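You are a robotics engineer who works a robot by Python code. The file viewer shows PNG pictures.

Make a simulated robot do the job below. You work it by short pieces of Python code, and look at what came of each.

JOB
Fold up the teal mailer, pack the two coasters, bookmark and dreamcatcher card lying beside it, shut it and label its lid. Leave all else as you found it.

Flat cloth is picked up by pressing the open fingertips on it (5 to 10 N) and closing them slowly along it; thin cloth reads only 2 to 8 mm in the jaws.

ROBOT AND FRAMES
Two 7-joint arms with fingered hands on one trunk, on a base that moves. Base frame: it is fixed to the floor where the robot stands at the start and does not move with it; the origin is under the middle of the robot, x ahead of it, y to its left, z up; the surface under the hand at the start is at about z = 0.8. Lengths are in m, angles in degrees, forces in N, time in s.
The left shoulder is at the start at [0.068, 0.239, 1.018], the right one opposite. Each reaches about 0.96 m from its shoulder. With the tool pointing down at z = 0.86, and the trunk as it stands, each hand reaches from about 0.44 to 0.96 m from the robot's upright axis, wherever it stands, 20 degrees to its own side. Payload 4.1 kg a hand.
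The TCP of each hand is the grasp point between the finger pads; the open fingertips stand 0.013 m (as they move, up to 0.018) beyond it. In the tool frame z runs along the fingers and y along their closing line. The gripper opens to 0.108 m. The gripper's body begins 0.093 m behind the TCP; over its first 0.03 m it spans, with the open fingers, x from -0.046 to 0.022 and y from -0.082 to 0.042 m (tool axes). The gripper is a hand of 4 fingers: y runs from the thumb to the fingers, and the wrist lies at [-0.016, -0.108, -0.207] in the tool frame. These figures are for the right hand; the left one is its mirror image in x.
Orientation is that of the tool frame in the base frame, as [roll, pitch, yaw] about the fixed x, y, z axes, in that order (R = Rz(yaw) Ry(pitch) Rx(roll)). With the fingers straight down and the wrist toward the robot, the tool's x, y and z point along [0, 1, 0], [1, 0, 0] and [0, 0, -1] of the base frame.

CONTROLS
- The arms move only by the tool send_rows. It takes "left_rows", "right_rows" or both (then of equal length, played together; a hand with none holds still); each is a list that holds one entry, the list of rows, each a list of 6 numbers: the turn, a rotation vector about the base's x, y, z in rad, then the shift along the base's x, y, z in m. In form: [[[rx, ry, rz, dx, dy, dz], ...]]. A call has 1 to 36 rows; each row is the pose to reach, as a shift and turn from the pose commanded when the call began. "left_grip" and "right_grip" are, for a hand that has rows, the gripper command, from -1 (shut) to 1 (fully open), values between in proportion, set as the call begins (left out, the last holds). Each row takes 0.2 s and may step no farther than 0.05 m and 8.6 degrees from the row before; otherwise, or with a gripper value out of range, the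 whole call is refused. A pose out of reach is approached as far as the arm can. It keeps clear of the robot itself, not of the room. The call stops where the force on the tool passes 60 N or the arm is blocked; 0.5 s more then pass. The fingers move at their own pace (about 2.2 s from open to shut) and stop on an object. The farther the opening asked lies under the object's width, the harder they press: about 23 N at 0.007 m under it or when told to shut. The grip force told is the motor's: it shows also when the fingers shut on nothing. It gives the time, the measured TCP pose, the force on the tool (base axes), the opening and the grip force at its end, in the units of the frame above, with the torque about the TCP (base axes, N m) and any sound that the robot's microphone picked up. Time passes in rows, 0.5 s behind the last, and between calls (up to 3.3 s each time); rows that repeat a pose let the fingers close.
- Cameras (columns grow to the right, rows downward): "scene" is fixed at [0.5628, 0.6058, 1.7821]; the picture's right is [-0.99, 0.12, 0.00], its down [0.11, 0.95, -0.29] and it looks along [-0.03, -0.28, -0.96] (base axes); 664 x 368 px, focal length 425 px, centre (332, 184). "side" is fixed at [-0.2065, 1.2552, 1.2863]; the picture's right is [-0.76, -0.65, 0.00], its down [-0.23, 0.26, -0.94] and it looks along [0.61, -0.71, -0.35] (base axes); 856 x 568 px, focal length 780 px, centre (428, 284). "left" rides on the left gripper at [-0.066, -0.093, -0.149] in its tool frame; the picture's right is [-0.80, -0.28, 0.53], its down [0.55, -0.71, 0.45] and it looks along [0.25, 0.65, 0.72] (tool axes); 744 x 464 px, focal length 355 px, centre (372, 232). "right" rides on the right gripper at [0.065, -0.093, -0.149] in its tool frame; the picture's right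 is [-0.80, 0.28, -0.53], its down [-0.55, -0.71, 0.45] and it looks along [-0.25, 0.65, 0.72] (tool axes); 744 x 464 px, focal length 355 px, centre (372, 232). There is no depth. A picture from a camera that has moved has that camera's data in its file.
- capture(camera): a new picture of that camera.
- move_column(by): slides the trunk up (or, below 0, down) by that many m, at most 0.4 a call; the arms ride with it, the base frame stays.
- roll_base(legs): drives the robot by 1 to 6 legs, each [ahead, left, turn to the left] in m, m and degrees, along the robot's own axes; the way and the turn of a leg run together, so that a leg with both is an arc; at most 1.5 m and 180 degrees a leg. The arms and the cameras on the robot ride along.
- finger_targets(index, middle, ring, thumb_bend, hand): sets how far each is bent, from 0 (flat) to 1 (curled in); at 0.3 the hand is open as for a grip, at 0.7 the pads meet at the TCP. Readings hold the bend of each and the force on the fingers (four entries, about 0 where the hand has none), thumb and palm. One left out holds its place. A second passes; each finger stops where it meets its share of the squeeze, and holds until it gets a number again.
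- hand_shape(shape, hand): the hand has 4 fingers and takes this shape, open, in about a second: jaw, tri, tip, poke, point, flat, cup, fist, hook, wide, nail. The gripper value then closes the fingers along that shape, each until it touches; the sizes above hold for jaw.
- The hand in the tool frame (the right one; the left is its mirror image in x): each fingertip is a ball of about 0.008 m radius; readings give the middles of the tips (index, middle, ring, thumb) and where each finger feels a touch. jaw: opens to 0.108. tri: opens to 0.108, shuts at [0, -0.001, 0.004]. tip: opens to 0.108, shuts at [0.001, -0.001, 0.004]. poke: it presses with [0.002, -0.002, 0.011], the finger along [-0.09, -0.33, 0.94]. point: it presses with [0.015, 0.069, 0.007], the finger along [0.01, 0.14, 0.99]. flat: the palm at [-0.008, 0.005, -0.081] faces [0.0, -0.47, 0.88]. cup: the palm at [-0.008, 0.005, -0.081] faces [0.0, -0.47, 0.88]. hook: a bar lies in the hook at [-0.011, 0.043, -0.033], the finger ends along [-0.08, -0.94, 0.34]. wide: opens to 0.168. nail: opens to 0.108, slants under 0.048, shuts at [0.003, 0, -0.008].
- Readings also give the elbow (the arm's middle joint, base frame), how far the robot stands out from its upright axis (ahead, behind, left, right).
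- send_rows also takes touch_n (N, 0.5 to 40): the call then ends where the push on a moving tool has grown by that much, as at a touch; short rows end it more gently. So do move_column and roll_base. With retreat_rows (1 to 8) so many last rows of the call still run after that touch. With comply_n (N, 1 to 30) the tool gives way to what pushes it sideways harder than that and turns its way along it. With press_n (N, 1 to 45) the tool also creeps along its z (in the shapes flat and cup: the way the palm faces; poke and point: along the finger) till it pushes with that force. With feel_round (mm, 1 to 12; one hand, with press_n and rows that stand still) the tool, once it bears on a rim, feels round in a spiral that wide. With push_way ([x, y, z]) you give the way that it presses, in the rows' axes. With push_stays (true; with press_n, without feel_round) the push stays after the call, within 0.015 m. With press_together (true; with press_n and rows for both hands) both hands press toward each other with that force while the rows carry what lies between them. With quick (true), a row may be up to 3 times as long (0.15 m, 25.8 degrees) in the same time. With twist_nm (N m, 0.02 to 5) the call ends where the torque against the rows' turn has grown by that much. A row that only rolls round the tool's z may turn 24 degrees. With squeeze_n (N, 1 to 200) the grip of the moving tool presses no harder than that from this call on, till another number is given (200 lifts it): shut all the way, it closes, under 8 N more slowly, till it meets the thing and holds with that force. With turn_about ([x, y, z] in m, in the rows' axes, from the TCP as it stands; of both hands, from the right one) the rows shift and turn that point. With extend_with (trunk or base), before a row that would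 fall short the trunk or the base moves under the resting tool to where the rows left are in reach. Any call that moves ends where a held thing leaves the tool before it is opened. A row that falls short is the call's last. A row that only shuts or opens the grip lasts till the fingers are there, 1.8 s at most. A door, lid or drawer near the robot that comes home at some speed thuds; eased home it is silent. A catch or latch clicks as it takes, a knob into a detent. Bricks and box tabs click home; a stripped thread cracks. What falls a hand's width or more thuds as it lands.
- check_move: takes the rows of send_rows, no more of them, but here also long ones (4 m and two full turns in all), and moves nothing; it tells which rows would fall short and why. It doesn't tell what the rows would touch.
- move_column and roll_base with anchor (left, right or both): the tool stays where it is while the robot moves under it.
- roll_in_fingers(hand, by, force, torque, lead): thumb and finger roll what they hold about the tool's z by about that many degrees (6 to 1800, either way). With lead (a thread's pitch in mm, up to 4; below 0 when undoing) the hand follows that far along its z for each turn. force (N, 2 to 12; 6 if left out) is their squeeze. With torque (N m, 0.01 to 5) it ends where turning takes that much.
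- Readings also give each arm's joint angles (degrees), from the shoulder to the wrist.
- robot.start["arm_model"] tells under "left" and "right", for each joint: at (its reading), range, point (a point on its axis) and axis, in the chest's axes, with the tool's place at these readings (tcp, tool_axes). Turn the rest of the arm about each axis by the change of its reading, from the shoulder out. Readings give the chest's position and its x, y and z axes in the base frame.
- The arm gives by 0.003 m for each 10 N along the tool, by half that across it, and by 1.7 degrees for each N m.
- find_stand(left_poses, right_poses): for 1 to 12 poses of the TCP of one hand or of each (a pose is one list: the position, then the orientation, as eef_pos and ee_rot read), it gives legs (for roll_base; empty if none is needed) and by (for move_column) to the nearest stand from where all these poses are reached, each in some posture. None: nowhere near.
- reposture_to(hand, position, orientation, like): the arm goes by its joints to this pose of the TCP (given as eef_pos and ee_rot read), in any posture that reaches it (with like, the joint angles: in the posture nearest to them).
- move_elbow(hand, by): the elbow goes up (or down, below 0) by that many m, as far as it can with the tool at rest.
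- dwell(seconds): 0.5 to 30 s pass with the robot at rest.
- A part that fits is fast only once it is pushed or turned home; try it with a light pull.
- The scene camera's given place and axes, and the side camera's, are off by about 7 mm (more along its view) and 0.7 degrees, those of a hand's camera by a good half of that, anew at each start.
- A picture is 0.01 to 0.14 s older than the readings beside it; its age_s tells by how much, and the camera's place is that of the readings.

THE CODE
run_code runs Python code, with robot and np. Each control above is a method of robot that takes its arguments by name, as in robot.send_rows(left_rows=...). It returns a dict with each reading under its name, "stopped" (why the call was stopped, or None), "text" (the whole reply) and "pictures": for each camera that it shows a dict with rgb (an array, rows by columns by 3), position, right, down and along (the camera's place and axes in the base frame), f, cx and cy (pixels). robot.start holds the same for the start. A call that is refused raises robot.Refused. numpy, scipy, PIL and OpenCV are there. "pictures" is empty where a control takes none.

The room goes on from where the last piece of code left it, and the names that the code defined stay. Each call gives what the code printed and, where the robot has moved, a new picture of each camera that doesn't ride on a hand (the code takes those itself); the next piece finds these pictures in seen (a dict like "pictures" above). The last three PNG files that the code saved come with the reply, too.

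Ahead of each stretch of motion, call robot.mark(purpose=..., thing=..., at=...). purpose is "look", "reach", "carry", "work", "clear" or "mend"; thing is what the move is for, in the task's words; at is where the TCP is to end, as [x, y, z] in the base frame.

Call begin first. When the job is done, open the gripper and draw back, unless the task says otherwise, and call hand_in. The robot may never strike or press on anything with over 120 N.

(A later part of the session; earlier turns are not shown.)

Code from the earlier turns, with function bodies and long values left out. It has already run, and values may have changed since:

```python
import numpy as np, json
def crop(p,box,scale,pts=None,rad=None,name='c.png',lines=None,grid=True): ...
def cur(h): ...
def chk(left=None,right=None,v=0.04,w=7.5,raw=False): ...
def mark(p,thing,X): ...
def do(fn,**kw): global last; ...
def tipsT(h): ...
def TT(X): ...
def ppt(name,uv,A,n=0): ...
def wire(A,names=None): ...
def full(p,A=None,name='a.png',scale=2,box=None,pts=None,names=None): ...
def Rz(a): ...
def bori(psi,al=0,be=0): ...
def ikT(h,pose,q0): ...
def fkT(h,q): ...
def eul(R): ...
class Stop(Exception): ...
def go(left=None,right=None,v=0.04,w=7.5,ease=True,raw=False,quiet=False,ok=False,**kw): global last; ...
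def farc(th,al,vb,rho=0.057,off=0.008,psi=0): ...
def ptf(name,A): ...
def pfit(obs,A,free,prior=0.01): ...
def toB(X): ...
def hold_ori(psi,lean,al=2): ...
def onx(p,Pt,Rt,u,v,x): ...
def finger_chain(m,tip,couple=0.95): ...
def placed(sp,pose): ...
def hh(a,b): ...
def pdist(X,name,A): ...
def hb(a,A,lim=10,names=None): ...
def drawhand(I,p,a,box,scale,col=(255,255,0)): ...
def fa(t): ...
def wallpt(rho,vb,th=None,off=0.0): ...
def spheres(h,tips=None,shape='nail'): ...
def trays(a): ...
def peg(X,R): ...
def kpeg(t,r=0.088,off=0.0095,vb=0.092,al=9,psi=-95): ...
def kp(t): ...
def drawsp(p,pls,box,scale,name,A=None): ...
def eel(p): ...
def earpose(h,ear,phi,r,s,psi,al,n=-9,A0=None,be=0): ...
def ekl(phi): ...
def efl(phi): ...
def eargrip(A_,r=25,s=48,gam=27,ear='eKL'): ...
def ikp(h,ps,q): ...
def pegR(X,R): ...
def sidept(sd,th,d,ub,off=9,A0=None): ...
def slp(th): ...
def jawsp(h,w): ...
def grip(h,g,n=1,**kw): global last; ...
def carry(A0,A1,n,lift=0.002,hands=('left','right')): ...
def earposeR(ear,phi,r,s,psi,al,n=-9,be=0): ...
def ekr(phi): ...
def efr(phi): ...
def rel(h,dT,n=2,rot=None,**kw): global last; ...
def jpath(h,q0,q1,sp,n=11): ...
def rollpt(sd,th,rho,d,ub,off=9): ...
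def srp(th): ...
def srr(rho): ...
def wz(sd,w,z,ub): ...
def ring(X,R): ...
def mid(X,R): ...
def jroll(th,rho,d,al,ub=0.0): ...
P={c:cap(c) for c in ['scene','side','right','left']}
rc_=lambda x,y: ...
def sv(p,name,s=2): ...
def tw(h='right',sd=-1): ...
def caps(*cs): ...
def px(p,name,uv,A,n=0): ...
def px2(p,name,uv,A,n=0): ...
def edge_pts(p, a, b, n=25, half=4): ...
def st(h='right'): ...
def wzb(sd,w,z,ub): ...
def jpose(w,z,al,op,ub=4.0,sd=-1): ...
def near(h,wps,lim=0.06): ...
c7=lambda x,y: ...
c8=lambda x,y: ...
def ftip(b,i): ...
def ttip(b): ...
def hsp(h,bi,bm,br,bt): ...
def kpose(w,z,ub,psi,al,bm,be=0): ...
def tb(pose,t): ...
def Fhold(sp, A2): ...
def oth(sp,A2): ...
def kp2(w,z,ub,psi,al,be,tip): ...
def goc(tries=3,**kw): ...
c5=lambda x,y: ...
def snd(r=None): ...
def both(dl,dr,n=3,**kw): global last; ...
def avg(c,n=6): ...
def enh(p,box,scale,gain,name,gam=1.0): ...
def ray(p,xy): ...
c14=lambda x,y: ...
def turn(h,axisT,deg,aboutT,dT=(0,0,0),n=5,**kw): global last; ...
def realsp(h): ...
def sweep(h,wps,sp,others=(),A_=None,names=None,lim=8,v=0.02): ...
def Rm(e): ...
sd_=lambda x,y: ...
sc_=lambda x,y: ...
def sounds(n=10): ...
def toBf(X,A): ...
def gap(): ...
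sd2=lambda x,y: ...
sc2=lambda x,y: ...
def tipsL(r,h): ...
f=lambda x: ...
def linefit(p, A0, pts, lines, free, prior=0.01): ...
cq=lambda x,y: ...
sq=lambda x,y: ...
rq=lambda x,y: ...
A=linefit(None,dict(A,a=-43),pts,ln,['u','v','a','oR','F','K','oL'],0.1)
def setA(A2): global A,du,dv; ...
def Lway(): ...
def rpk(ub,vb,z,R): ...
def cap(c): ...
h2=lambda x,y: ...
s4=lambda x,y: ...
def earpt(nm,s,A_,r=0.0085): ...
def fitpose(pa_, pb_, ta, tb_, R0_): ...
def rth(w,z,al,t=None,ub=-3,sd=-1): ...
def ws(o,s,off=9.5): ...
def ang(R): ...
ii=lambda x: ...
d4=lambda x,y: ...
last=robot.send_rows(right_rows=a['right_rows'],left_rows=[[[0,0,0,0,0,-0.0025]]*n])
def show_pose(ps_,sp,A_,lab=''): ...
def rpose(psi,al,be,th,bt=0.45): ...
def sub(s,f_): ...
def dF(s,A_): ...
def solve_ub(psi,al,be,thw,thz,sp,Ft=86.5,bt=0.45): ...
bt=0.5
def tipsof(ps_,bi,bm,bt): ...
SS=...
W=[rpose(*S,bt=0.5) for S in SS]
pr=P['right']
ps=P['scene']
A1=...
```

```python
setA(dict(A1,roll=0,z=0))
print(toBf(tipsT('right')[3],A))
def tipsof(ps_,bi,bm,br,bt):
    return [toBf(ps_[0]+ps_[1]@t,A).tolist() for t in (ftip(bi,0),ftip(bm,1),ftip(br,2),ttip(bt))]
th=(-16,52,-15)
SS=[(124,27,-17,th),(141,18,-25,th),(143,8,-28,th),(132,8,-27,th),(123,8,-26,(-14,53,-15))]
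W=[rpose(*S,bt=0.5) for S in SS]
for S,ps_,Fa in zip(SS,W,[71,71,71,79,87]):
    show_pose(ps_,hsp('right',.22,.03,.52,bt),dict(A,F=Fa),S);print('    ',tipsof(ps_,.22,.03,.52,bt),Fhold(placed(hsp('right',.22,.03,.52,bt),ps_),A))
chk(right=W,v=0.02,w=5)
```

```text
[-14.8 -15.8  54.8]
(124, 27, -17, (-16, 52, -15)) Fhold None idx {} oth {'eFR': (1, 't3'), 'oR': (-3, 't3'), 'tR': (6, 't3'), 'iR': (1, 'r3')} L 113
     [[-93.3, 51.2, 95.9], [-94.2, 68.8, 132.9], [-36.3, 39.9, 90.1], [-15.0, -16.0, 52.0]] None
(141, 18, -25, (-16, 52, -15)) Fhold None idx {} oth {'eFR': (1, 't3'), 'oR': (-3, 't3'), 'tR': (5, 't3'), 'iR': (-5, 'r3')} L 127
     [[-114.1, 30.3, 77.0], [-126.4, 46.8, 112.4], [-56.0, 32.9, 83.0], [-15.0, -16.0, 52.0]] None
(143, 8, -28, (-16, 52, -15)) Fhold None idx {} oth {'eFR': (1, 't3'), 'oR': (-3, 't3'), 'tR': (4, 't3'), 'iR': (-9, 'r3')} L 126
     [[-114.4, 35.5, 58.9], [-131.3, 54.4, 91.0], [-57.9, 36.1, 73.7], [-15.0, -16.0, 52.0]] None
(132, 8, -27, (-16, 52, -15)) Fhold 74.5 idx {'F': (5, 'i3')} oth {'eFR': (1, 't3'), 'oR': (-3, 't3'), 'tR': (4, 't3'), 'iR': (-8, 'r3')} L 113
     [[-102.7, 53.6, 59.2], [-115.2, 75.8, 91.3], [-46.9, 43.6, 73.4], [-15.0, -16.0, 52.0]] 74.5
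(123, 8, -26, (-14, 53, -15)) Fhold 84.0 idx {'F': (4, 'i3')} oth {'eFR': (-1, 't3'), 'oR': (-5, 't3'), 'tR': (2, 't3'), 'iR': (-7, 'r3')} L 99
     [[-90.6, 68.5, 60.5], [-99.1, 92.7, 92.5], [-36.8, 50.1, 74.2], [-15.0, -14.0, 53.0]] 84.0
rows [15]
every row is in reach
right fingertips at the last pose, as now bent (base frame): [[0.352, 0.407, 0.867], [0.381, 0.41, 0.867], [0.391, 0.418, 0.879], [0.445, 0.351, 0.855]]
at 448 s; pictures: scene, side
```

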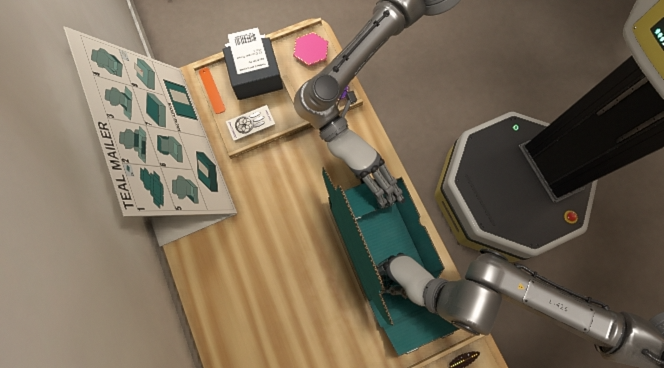

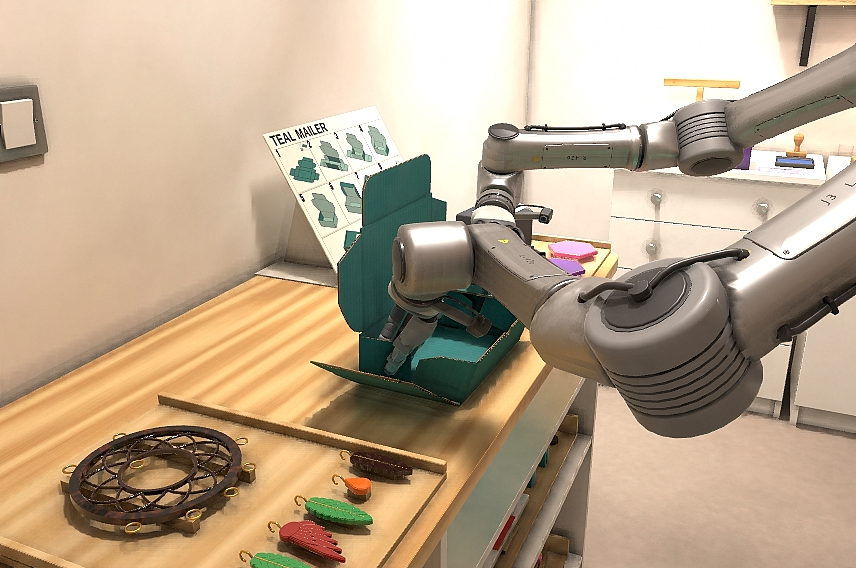

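```python
def rsp(bi,bm,br,bt):
    t=[ftip(bi,0),ftip(bm,1),ftip(br,2),ttip(bt)]
    if abs(bi-0.22)<0.01: t[0]=np.array([0.0088,0.074,-0.001])
    return spheres('right',t,'jaw'),t
def ev(S,b,**kw):
    sp,t=rsp(*b);ps_=rpose(*S,bt=b[3]);A_=dict(A,**kw)
    show_pose(ps_,sp,A_,S);s=placed(sp,ps_);i=[k for k,l in enumerate(s[2]) if l=='cam']
    print('    ',[toBf(ps_[0]+ps_[1]@x,A).tolist() for x in t],'cam',np.round(s[0][i[0]],3));return ps_
SS=[(122,28,-22,th),(138,19,-35,th),(139,9,-41,th),(128,9,-40,th),(116,9,-39,(-14,53,-15))]
W=[ev(S,(.22,.03,.5,.5),F=Fa) for S,Fa in zip(SS,[71,71,71,79,87])]
chk(right=W,v=0.02,w=5)
```

```text
(122, 28, -22, (-16, 52, -15)) Fhold None idx {} oth {'eFR': (1, 't3'), 'oR': (-3, 't3'), 'tR': (6, 't3'), 'iR': (4, 'r3')} L 114
     [[-92.1, 47.0, 97.4], [-97.0, 66.1, 132.9], [-38.8, 39.9, 93.3], [-15.0, -16.0, 52.0]] cam [-0.073 -0.26   0.929]
(138, 19, -35, (-16, 52, -15)) Fhold None idx {} oth {'eFR': (1, 't3'), 'oR': (-3, 't3'), 'tR': (6, 't3'), 'iR': (-2, 'r3')} L 129
     [[-112.2, 27.8, 76.4], [-129.8, 43.3, 109.6], [-59.4, 31.4, 86.3], [-15.0, -16.0, 52.0]] cam [-0.058 -0.266  0.919]
(139, 9, -41, (-16, 52, -15)) Fhold None idx {'F': (4, 'i2')} oth {'eFR': (1, 't3'), 'oR': (-3, 't3'), 'tR': (5, 't3'), 'iR': (-6, 'r3')} L 126
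     [[-110.6, 36.7, 59.2], [-132.1, 54.3, 88.7], [-60.1, 35.8, 77.9], [-15.0, -16.0, 52.0]] cam [-0.084 -0.263  0.918]
(128, 9, -40, (-16, 52, -15)) Fhold 76.5 idx {'F': (3, 'i3')} oth {'eFR': (1, 't3'), 'oR': (-3, 't3'), 'tR': (5, 't3'), 'iR': (-7, 'r3')} L 115
     [[-98.7, 54.1, 59.6], [-116.0, 75.8, 89.1], [-49.0, 43.7, 77.7], [-15.0, -16.0, 52.0]] cam [-0.115 -0.252  0.92 ]
(116, 9, -39, (-14, 53, -15)) Fhold 90.5 idx {'F': (-3, 'i3')} oth {'eFR': (-1, 't3'), 'oR': (-5, 't3'), 'tR': (3, 't3'), 'iR': (-7, 'r3')} L 92
     [[-82.2, 72.0, 61.0], [-94.1, 97.1, 90.5], [-35.5, 51.7, 78.6], [-15.0, -14.0, 53.0]] cam [-0.145 -0.232  0.924]
rows [17]
every row is in reach
right fingertips at the last pose, as now bent (base frame): [[0.358, 0.416, 0.863], [0.386, 0.415, 0.868], [0.395, 0.42, 0.882], [0.445, 0.351, 0.854]]
at 448 s; pictures: scene, side
```

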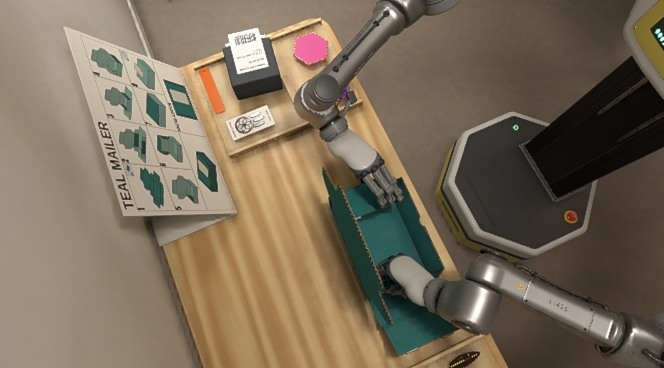

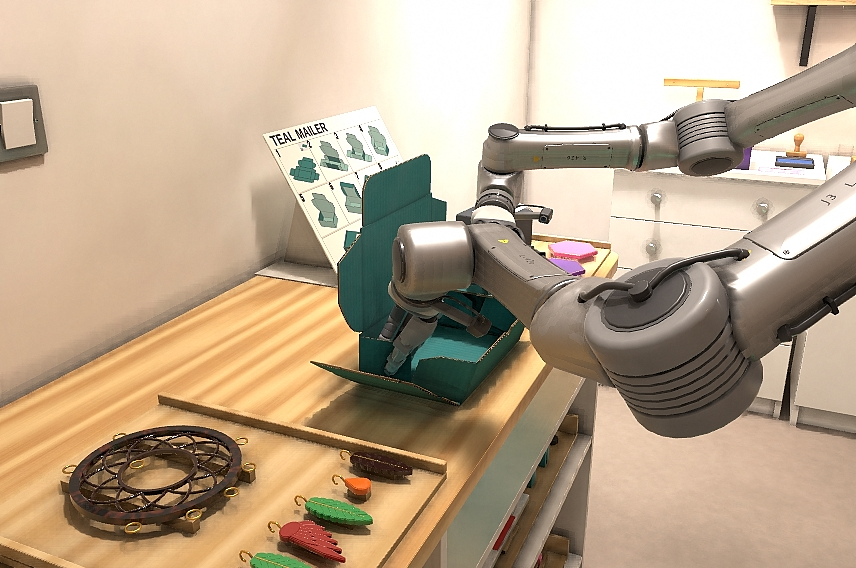

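```python
mark('work','teal mailer: front wall',rpose(142,9,-34,th,0.5)[0])
do('finger_targets',hand='right',index=0.2,middle=0.03,ring=0.5)
st('right');print(last['right_bend'],last['right_fingertips'])
SS=[(124,28,-20,(-16,52,-14)),(142,19,-31,(-16,52,-12))]
W=[rpose(*S,bt=0.5) for S in SS]
goc(right=W,v=0.02,w=5)
st('right')
caps('scene','right','left')
full(P['right'],A,'b.png',2,names=['base','F','oR','K','iR'])
crop(P['scene'],(250,100,450,330),4,[TT(x) for x in tipsT('right')],0.008,'a.png',wire(A,['base','F','K']))
```

```text
t 449.8 stopped: None
  left T [  7.7 126.9 830.8] rot [179.5, -27.6, 24.7] F [-0.2  2.1  8.7] w 0.0 ff [14.9, 2.2, 1.6, 0.0, 20.0, 0.0] q [42.7, 38.8, -53.1, 91.0, 56.8, -42.8, -40.7]
     touch T [[1.3, 127.7, 823.2], [17.3, 131.5, 832.6], [29.2, 134.6, 842.8], [8.4, 131.9, 828.6]]
  right T [-59.8 -70.7 874.9] rot [147.1, 6.8, -147.4] F [-1.4 -4.9  0. ] w 0.0971 ff [0.0, 0.1, 0.1, 0.0, 4.9, 0.1] q [51.3, 30.9, -40.6, 60.0, 123.7, -77.4, -93.1]
     touch T [None, None, None, [-47.7, -89.3, 857.6]]
ff [0.0, 0.1, 0.1, 0.0, 4.9, 0.1] F [0.1, -5.1, 0.0] w 0.0971 [[np.float64(-62.6), np.float64(-47.8), np.float64(118.5)], [np.float64(-48.2), np.float64(-30.9), np.float64(135.3)], [np.float64(-12.9), np.float64(-67.3), np.float64(96.8)], [np.float64(-14.8), np.float64(-128.8), np.float64(54.8)]]
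[0.19, 0.12, 0.5, 0.55] [[0.0102, 0.0793, -0.0037], [-0.0106, 0.0969, -0.0094], [-0.0284, 0.0366, 0.0002], [-0.003, -0.0335, 0.0017]]
t 452.3 stopped: None
  left T [  7.9 127.4 830.7] rot [179.5, -27.7, 24.7] F [0.4 2.2 8.8] w 0.0 ff [14.9, 2.0, 1.5, 0.0, 19.9, 0.0] q [42.7, 38.8, -53.1, 91.0, 56.8, -42.8, -40.7]
     touch T [[2.2, 128.3, 822.5], [18.8, 131.6, 831.4], [30.2, 135.3, 842.9], [8.8, 132.9, 828.2]]
  right T [-73.4 -80.8 865.8] rot [160.2, 31.3, -113.4] F [ 0.8 -3.4  6.3] w 0.0958 ff [0.0, 0.0, 8.2, 0.1, 5.2, 0.0] q [54.6, 28.6, -42.0, 57.6, 116.8, -92.7, -127.3]
     touch T [None, None, [-90.6, -44.8, 880.7], [-40.5, -83.7, 852.4]]
ff [0.0, 0.0, 8.2, 0.1, 5.2, 0.0] F [1.7, -3.0, 6.3] w 0.0958 [[np.float64(-114.1), np.float64(-88.9), np.float64(85.4)], [np.float64(-129.7), np.float64(-67.9), np.float64(115.0)], [np.float64(-56.4), np.float64(-81.4), np.float64(88.5)], [np.float64(-12.2), np.float64(-125.6), np.float64(55.4)]]
at 452 s; pictures: scene, side, b.png, a.png
```

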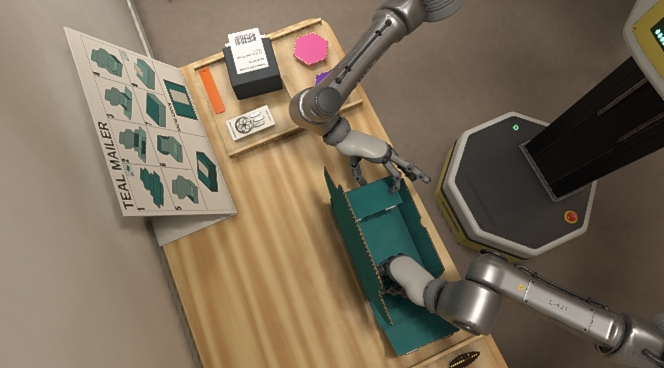

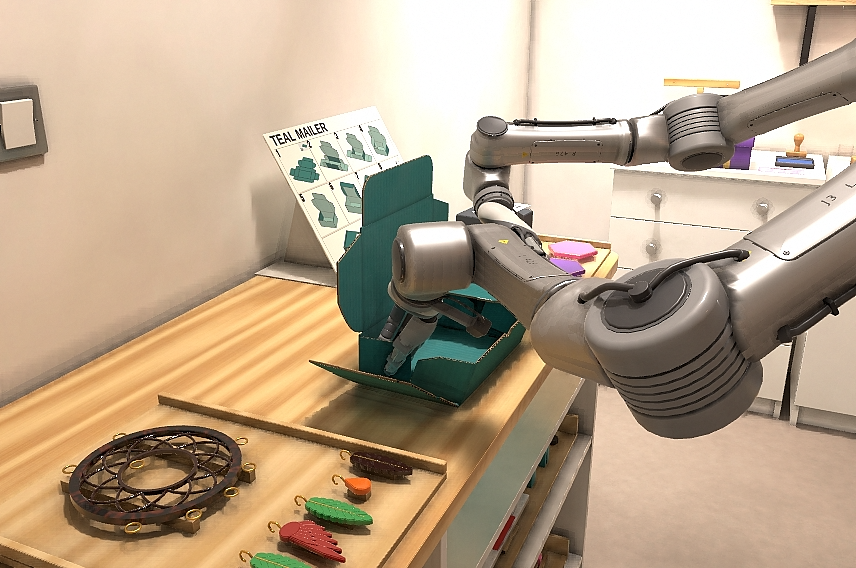

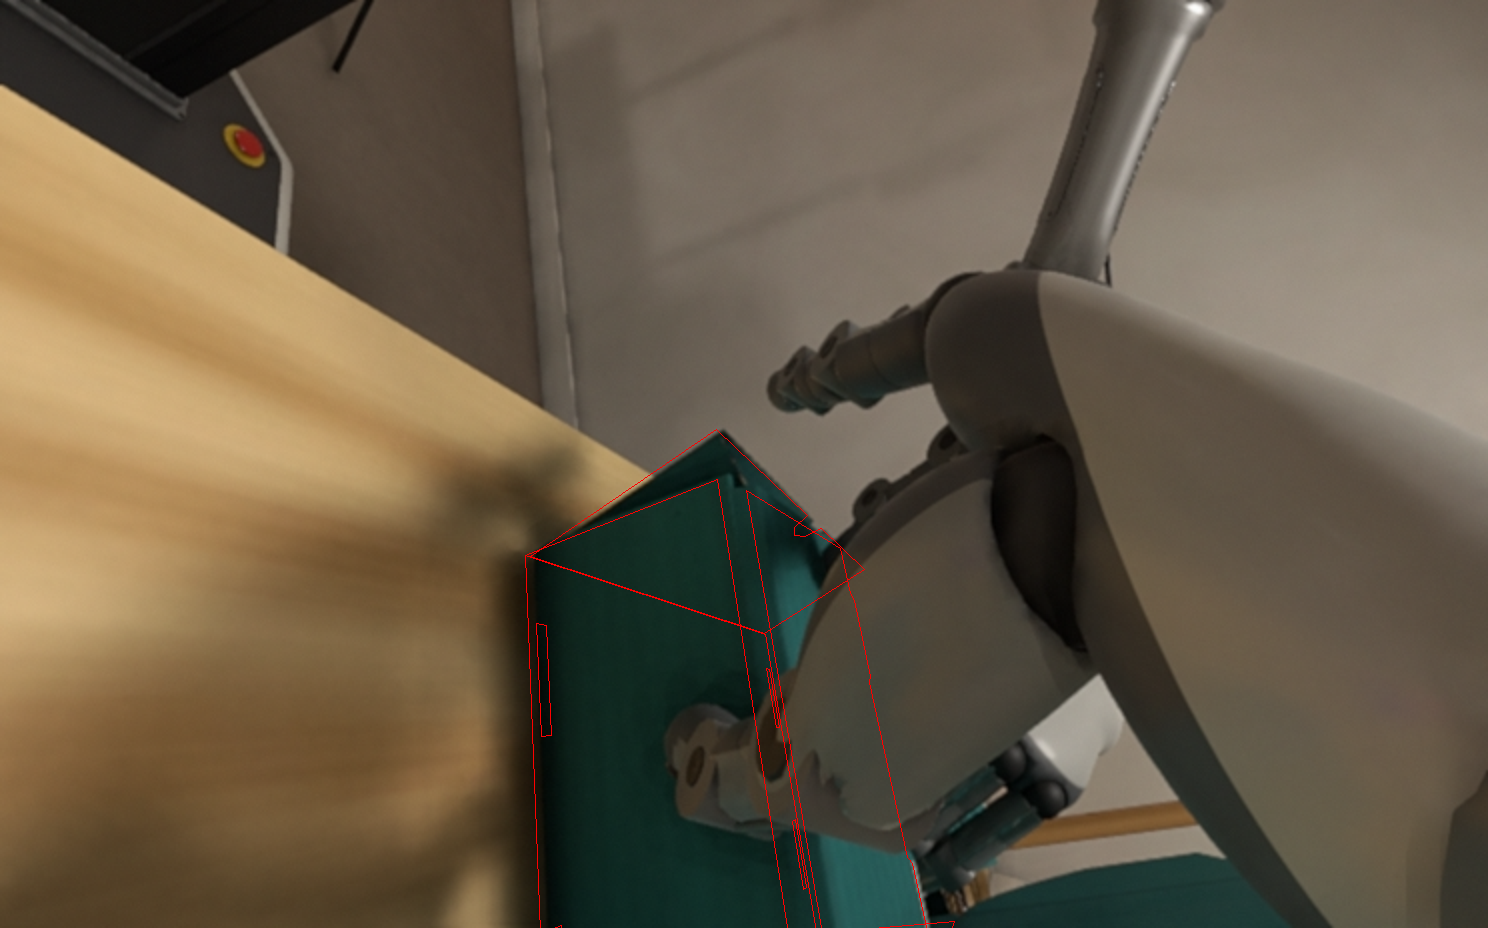

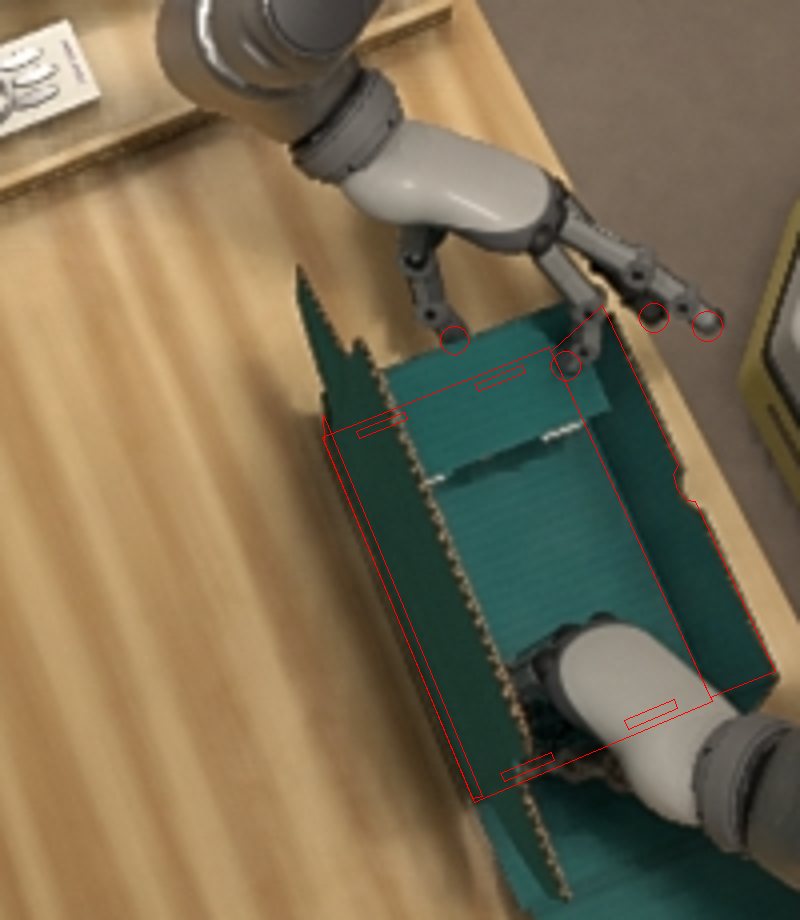

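```python
tt=np.array(last['right_fingertips']);print(tt,last['right_bend'])
X,R=cur('right');print(ang(Rz(-A['a'])@R) if True else '')
def rposeT(psi,al,be,th,t):
    R=bori(psi,al,be);return (wzb(-1,*th)-R@t[3],R)
def ev2(S,t,**kw):
    sp=spheres('right',t,'jaw');ps_=rposeT(*S,t);A_=dict(A,**kw)
    show_pose(ps_,sp,A_,S);s=placed(sp,ps_);i=[k for k,l in enumerate(s[2]) if l=='cam']
    print('    ',[toBf(ps_[0]+ps_[1]@x,A).tolist() for x in t],'cam',np.round(s[0][i[0]],3));return ps_
th=(-13,55,-12)
for S in [(142,19,-31,th),(146,14,-45,th),(147,10,-52,th),(148,9,-58,th)]:
    ev2(S,tt)
t2=tt.copy();t2[2]=[-0.028,0.025,0.0]
for S in [(146,9,-45,th),(147,9,-52,th)]:
    ev2(S,t2)
W=[rposeT(*S,tt) for S in [(146,14,-45,th),(148,9,-56,th),(135,9,-54,th),(120,9,-52,th)]]
chk(right=W,v=0.02,w=5)
print({j:robot.start['arm_model']['right'][j]['range'] for j in range(7)} if isinstance(robot.start['arm_model']['right'],list) else robot.start['arm_model']['right'].keys())
```

```text
[[ 0.0102  0.0793 -0.0037]
 [-0.011   0.1104 -0.0156]
 [-0.0269  0.0346  0.0004]
 [-0.0035 -0.0321  0.0024]] [0.19, 0.03, 0.5, 0.49]
(152, 17, -31)
(142, 19, -31, (-13, 55, -12)) Fhold None idx {} oth {'eFR': (1, 't3'), 'oR': (-7, 't3'), 'tR': (1, 't3'), 'iR': (-1, 'r3')} L 128
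     [[-114.0, 24.3, 84.0], [-129.7, 45.7, 113.2], [-56.3, 31.7, 87.3], [-12.0, -13.0, 55.0]] cam [-0.037 -0.261  0.93 ]
(146, 14, -45, (-13, 55, -12)) Fhold None idx {} oth {'eFR': (1, 't3'), 'oR': (-7, 't3'), 'tR': (2, 't3'), 'iR': (-3, 'r3')} L 136
     [[-118.8, 19.3, 68.6], [-140.6, 35.8, 97.0], [-63.1, 26.0, 84.3], [-12.0, -13.0, 55.0]] cam [-0.047 -0.27   0.904]
(147, 10, -52, (-13, 55, -12)) Fhold None idx {} oth {'eFR': (1, 't3'), 'oR': (-7, 't3'), 'tR': (2, 't3'), 'iR': (-6, 'r3')} L 137
     [[-118.6, 22.3, 59.8], [-142.8, 37.5, 87.1], [-64.8, 25.7, 81.8], [-12.0, -13.0, 55.0]] cam [-0.058 -0.273  0.89 ]
(148, 9, -58, (-13, 55, -12)) Fhold None idx {} oth {'eFR': (1, 't3'), 'oR': (-7, 't3'), 'tR': (3, 't3'), 'iR': (-6, 'r3')} L 140
     [[-118.9, 21.8, 55.8], [-144.9, 34.6, 82.6], [-66.6, 23.3, 81.4], [-12.0, -13.0, 55.0]] cam [-0.059 -0.275  0.875]
(146, 9, -45, (-13, 55, -12)) Fhold None idx {} oth {'eFR': (1, 't3'), 'oR': (-7, 't3'), 'tR': (2, 't3'), 'iR': (-7, 'r3')} L 133
     [[-117.1, 26.2, 61.9], [-139.2, 45.0, 88.6], [-53.2, 26.1, 80.3], [-12.0, -13.0, 55.0]] cam [-0.061 -0.268  0.91 ]
(147, 9, -52, (-13, 55, -12)) Fhold None idx {} oth {'eFR': (1, 't3'), 'oR': (-7, 't3'), 'tR': (2, 't3'), 'iR': (-6, 'r3')} L 137
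     [[-118.1, 23.8, 58.6], [-142.4, 39.5, 85.6], [-55.6, 22.7, 81.3], [-12.0, -13.0, 55.0]] cam [-0.061 -0.272  0.891]
rows [13]
every row is in reach
right fingertips at the last pose, as now bent (base frame): [[0.352, 0.407, 0.856], [0.33, 0.429, 0.883], [0.403, 0.4, 0.879], [0.446, 0.35, 0.854]]
dict_keys(['at', 'range', 'point', 'axis', 'slides', 'tcp', 'tool_axes'])
at 452 s; pictures: scene, side
```

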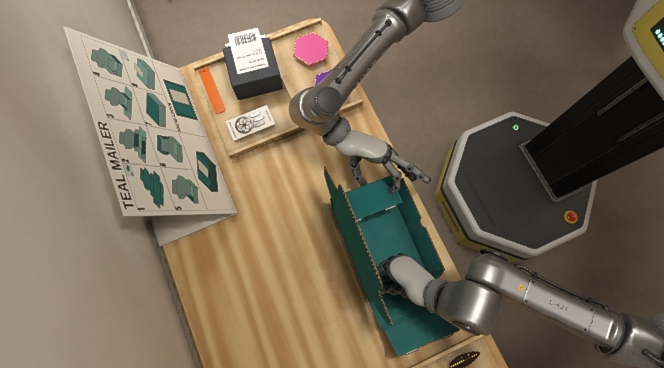

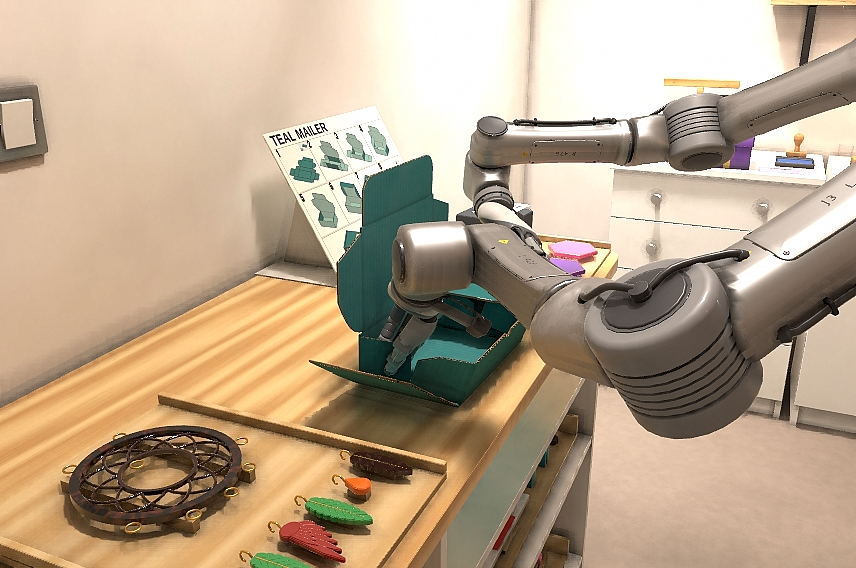

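```python
th=(-13,54.5,-12)
ps_=ev2((143.5,16,-45,th),tt)
goc(right=[ps_],v=0.015,w=4)
st('right')
do('finger_targets',hand='right',index=0.29)
st('right');tt=np.array(last['right_fingertips']);print(tt,last['right_bend'])
for S in [(138,15,-44,th),(130,14,-42,th),(126,14,-42,th)]: ev2(S,tt)
caps('scene','right')
full(P['right'],A,'b.png',2,names=['base','F','oR','K','iR'])
crop(P['scene'],(250,100,450,330),4,[TT(x) for x in tipsT('right')],0.008,'a.png',wire(A,['base','F','K']))
```

```text
(143.5, 16, -45, (-13, 54.5, -12)) Fhold None idx {} oth {'eFR': (1, 't3'), 'oR': (-7, 't3'), 'tR': (3, 't3'), 'iR': (-2, 'r3')} L 135
     [[-117.9, 21.1, 70.7], [-138.8, 37.6, 99.8], [-61.8, 26.6, 85.4], [-12.0, -13.0, 54.5]] cam [-0.05  -0.271  0.901]
t 454.0 stopped: None
  left T [  6.5 128.1 830.8] rot [179.5, -27.6, 24.7] F [0.2 1.4 8. ] w 0.0 ff [14.9, 2.2, 1.6, 0.0, 20.2, 0.1] q [42.7, 38.7, -53.2, 90.8, 56.9, -42.7, -40.8]
     touch T [[0.1, 129.6, 823.6], [16.4, 132.5, 832.7], [28.6, 136.4, 843.8], [6.9, 133.7, 829.1]]
  right T [-75.8 -81.9 861.6] rot [164.2, 45.0, -111.6] F [ 4.4 -1.4  9. ] w 0.0946 ff [0.1, 0.1, 10.0, 0.0, 1.6, 0.0] q [48.1, 32.0, -38.9, 66.6, 117.1, -85.5, -137.4]
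     touch T [None, None, [-96.2, -46.7, 878.8], [-41.8, -83.9, 854.5]]
ff [0.1, 0.1, 10.0, 0.0, 1.6, 0.0] F [4.6, -0.1, 9.0] w 0.0946 [[np.float64(-119.1), np.float64(-91.6), np.float64(71.2)], [np.float64(-140.1), np.float64(-75.0), np.float64(100.2)], [np.float64(-63.8), np.float64(-85.2), np.float64(87.0)], [np.float64(-15.1), np.float64(-127.1), np.float64(55.6)]]
t 455.3 stopped: None
  left T [  6.4 128.1 830.8] rot [179.5, -27.6, 24.7] F [1.1 1.3 8.1] w 0.0 ff [14.8, 2.2, 1.6, 0.0, 20.1, 0.0] q [42.7, 38.7, -53.2, 90.7, 57.0, -42.7, -40.8]
     touch T [[0.0, 128.3, 823.7], [17.0, 132.1, 832.7], [28.5, 136.6, 842.9], [6.1, 133.2, 829.2]]
  right T [-75.8 -82.1 862.1] rot [164.2, 44.9, -111.3] F [-1.3 -1.5  7.4] w 0.0807 ff [2.7, 0.0, 5.7, 0.1, 2.9, 0.1] q [48.1, 32.0, -39.0, 66.6, 117.1, -85.7, -137.4]
     touch T [[-129.3, -59.2, 867.0], None, [-94.7, -47.0, 880.6], [-40.9, -84.5, 854.8]]
ff [2.7, 0.0, 5.7, 0.1, 2.9, 0.1] F [-0.8, -1.8, 7.4] w 0.0807 [[np.float64(-104.4), np.float64(-92.5), np.float64(64.9)], [np.float64(-140.3), np.float64(-75.7), np.float64(100.8)], [np.float64(-64.0), np.float64(-85.4), np.float64(87.5)], [np.float64(-16.2), np.float64(-127.1), np.float64(55.4)]]
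[[ 0.009   0.0646  0.0034]
 [-0.011   0.1104 -0.0156]
 [-0.0279  0.0359  0.0003]
 [-0.0014 -0.03    0.0013]] [0.28, 0.03, 0.5, 0.55]
(138, 15, -44, (-13, 54.5, -12)) Fhold 80.0 idx {'F': (-8, 'i3')} oth {'eFR': (1, 't3'), 'oR': (-7, 't3'), 'tR': (3, 't3'), 'iR': (-3, 'r3')} L 126
     [[-95.8, 31.4, 63.4], [-129.4, 52.8, 99.1], [-54.7, 34.3, 85.9], [-12.0, -13.0, 54.5]] cam [-0.066 -0.267  0.905]
(130, 14, -42, (-13, 54.5, -12)) Fhold 85.5 idx {'F': (-1, 'i3')} oth {'eFR': (1, 't3'), 'oR': (-7, 't3'), 'tR': (2, 't3'), 'iR': (-5, 'r3')} L 117
     [[-87.9, 43.8, 63.0], [-117.3, 71.1, 98.4], [-46.5, 41.2, 84.8], [-12.0, -13.0, 54.5]] cam [-0.091 -0.261  0.912]
(126, 14, -42, (-13, 54.5, -12)) Fhold 89.0 idx {'F': (3, 'i3')} oth {'eFR': (1, 't3'), 'oR': (-7, 't3'), 'tR': (2, 't3'), 'iR': (-5, 'r3')} L 113
     [[-83.8, 48.9, 63.0], [-111.2, 78.3, 98.4], [-42.7, 43.5, 84.8], [-12.0, -13.0, 54.5]] cam [-0.102 -0.257  0.912]
at 455 s; pictures: scene, side, b.png, a.png
```

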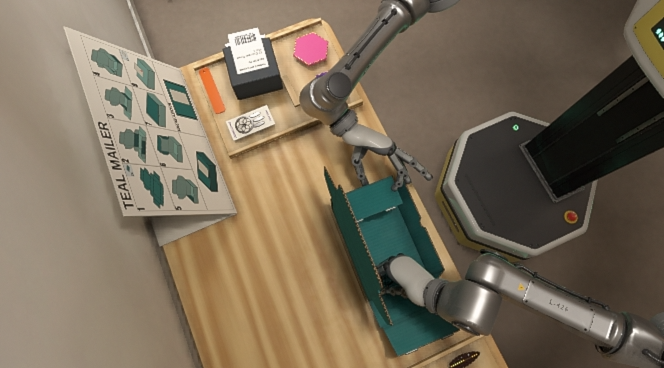

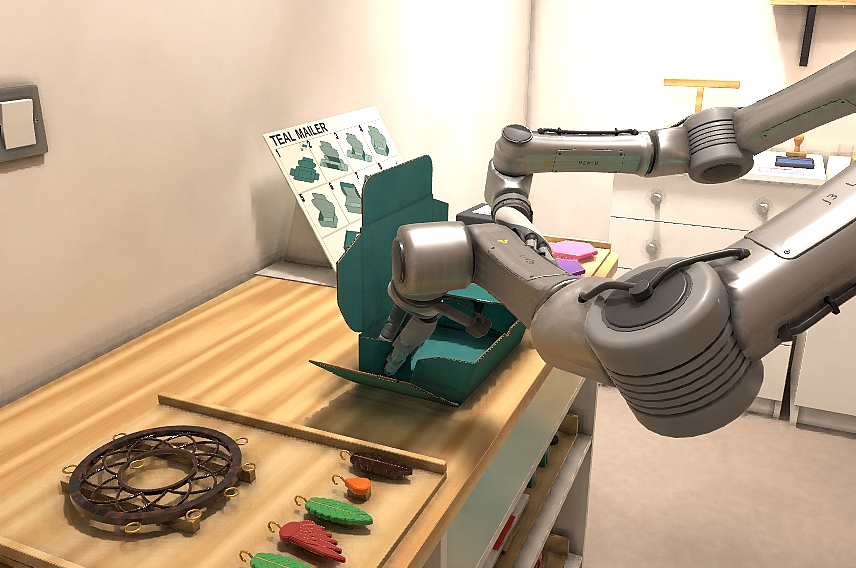

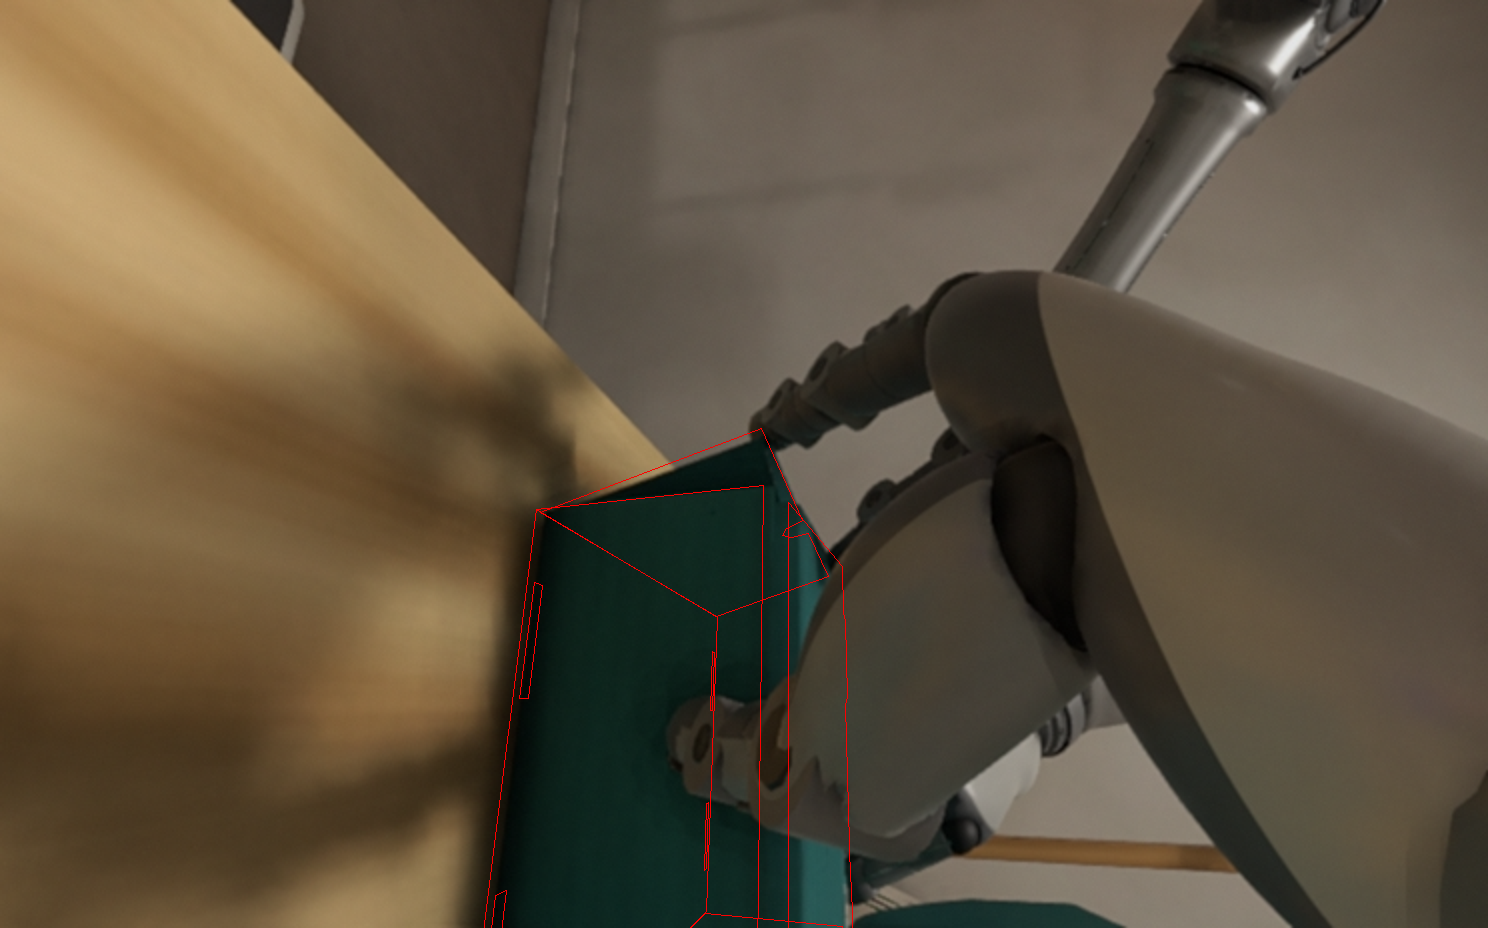

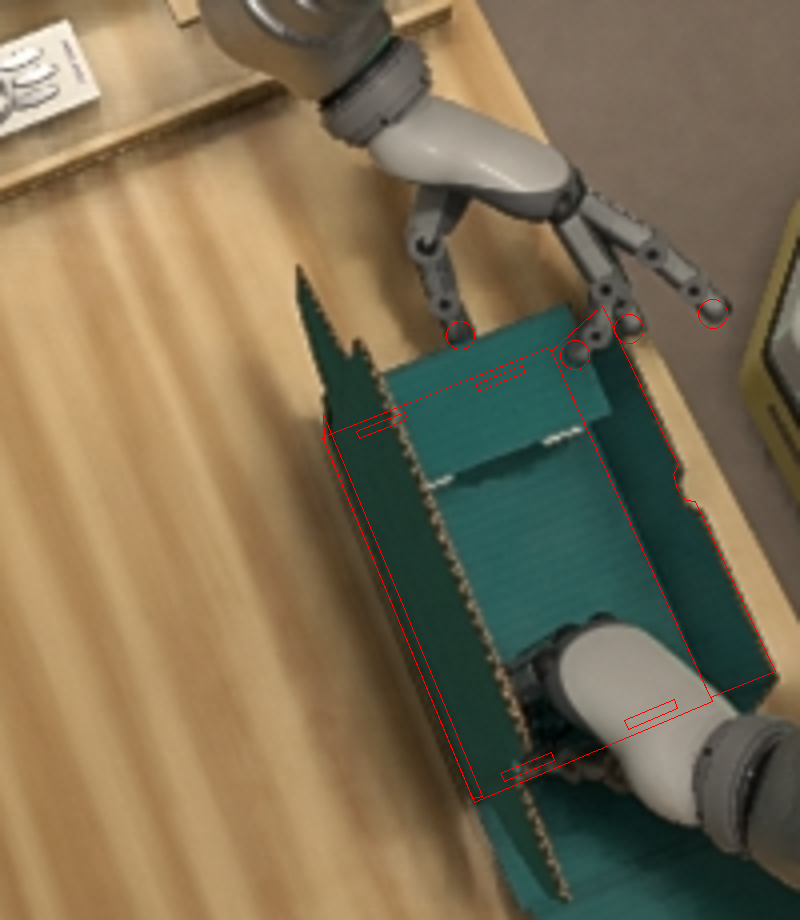

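```python
W=[rposeT(*S,tt) for S in [(135,14.5,-43,(-13,54.5,-16)),(125,13,-40,(-12,54.5,-16))]]
goc(right=W,v=0.012,w=3)
st('right');print(last['right_bend'])
caps('scene','right','left')
full(P['right'],dict(A,F=87,oR=86),'b.png',2,names=['base','F','oR','K','iR'])
full(P['left'],dict(A,F=87,oR=86),'c.png',2,names=['base','F','oR','K','iR'])
crop(P['scene'],(250,100,450,330),4,[TT(x) for x in tipsT('right')],0.008,'a.png',wire(dict(A,F=87),['base','F','K']))
```

```text
t 456.4 stopped: stopped in row 4 (right hand): the held thing left the tool; the commanded pose is now the measured one
  left T [  8.6 127.9 832.5] rot [179.3, -27.5, 25.0] F [0.4 1.6 3.3] w 0.0 ff [14.3, 1.7, 1.6, 0.0, 18.6, 0.0] q [42.7, 38.8, -53.0, 91.0, 56.7, -42.8, -40.5]
     touch T [[3.0, 129.2, 825.1], [19.4, 132.5, 833.9], [30.2, 136.9, 844.5], [8.9, 132.8, 830.1]]
  right T [-75.5 -78.6 861.7] rot [164.8, 44.0, -114.3] F [ 0.2 -1.5 -1.1] w 0.0787 ff [0.2, 0.0, 0.0, 0.0, 1.7, 0.0] q [46.4, 33.2, -38.8, 71.1, 115.8, -81.6, -133.1]
     touch T [None, None, None, [-41.7, -82.0, 854.0]]
t 458.5 stopped: None
  left T [  8.3 128.2 832.5] rot [179.3, -27.6, 25.0] F [1.  1.1 4.2] w 0.0 ff [12.9, 2.0, 1.9, 0.0, 17.9, 0.1] q [42.7, 38.8, -53.0, 90.9, 56.8, -42.8, -40.6]
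     touch T [[3.3, 128.1, 824.9], [18.4, 132.5, 833.2], [29.8, 137.0, 845.2], [8.3, 133.1, 830.4]]
  right T [-69.7 -71.6 860.4] rot [166.6, 40.1, -130.3] F [-1.7 -1.3  1.4] w 0.0828 ff [0.2, 0.1, 0.0, 0.0, 1.6, 0.0] q [41.9, 37.8, -41.4, 86.2, 108.0, -62.2, -113.4]
     touch T [None, None, None, [-47.2, -85.1, 855.3]]
ff [0.2, 0.1, 0.0, 0.0, 1.6, 0.0] F [-1.3, -1.7, 1.4] w 0.0828 [[np.float64(-89.0), np.float64(-61.7), np.float64(63.5)], [np.float64(-112.0), np.float64(-30.8), np.float64(97.7)], [np.float64(-44.1), np.float64(-69.0), np.float64(82.7)], [np.float64(-15.6), np.float64(-126.5), np.float64(54.5)]]
[0.27, 0.03, 0.5, 0.48]
at 459 s; pictures: scene, side, b.png, c.png, a.png
```

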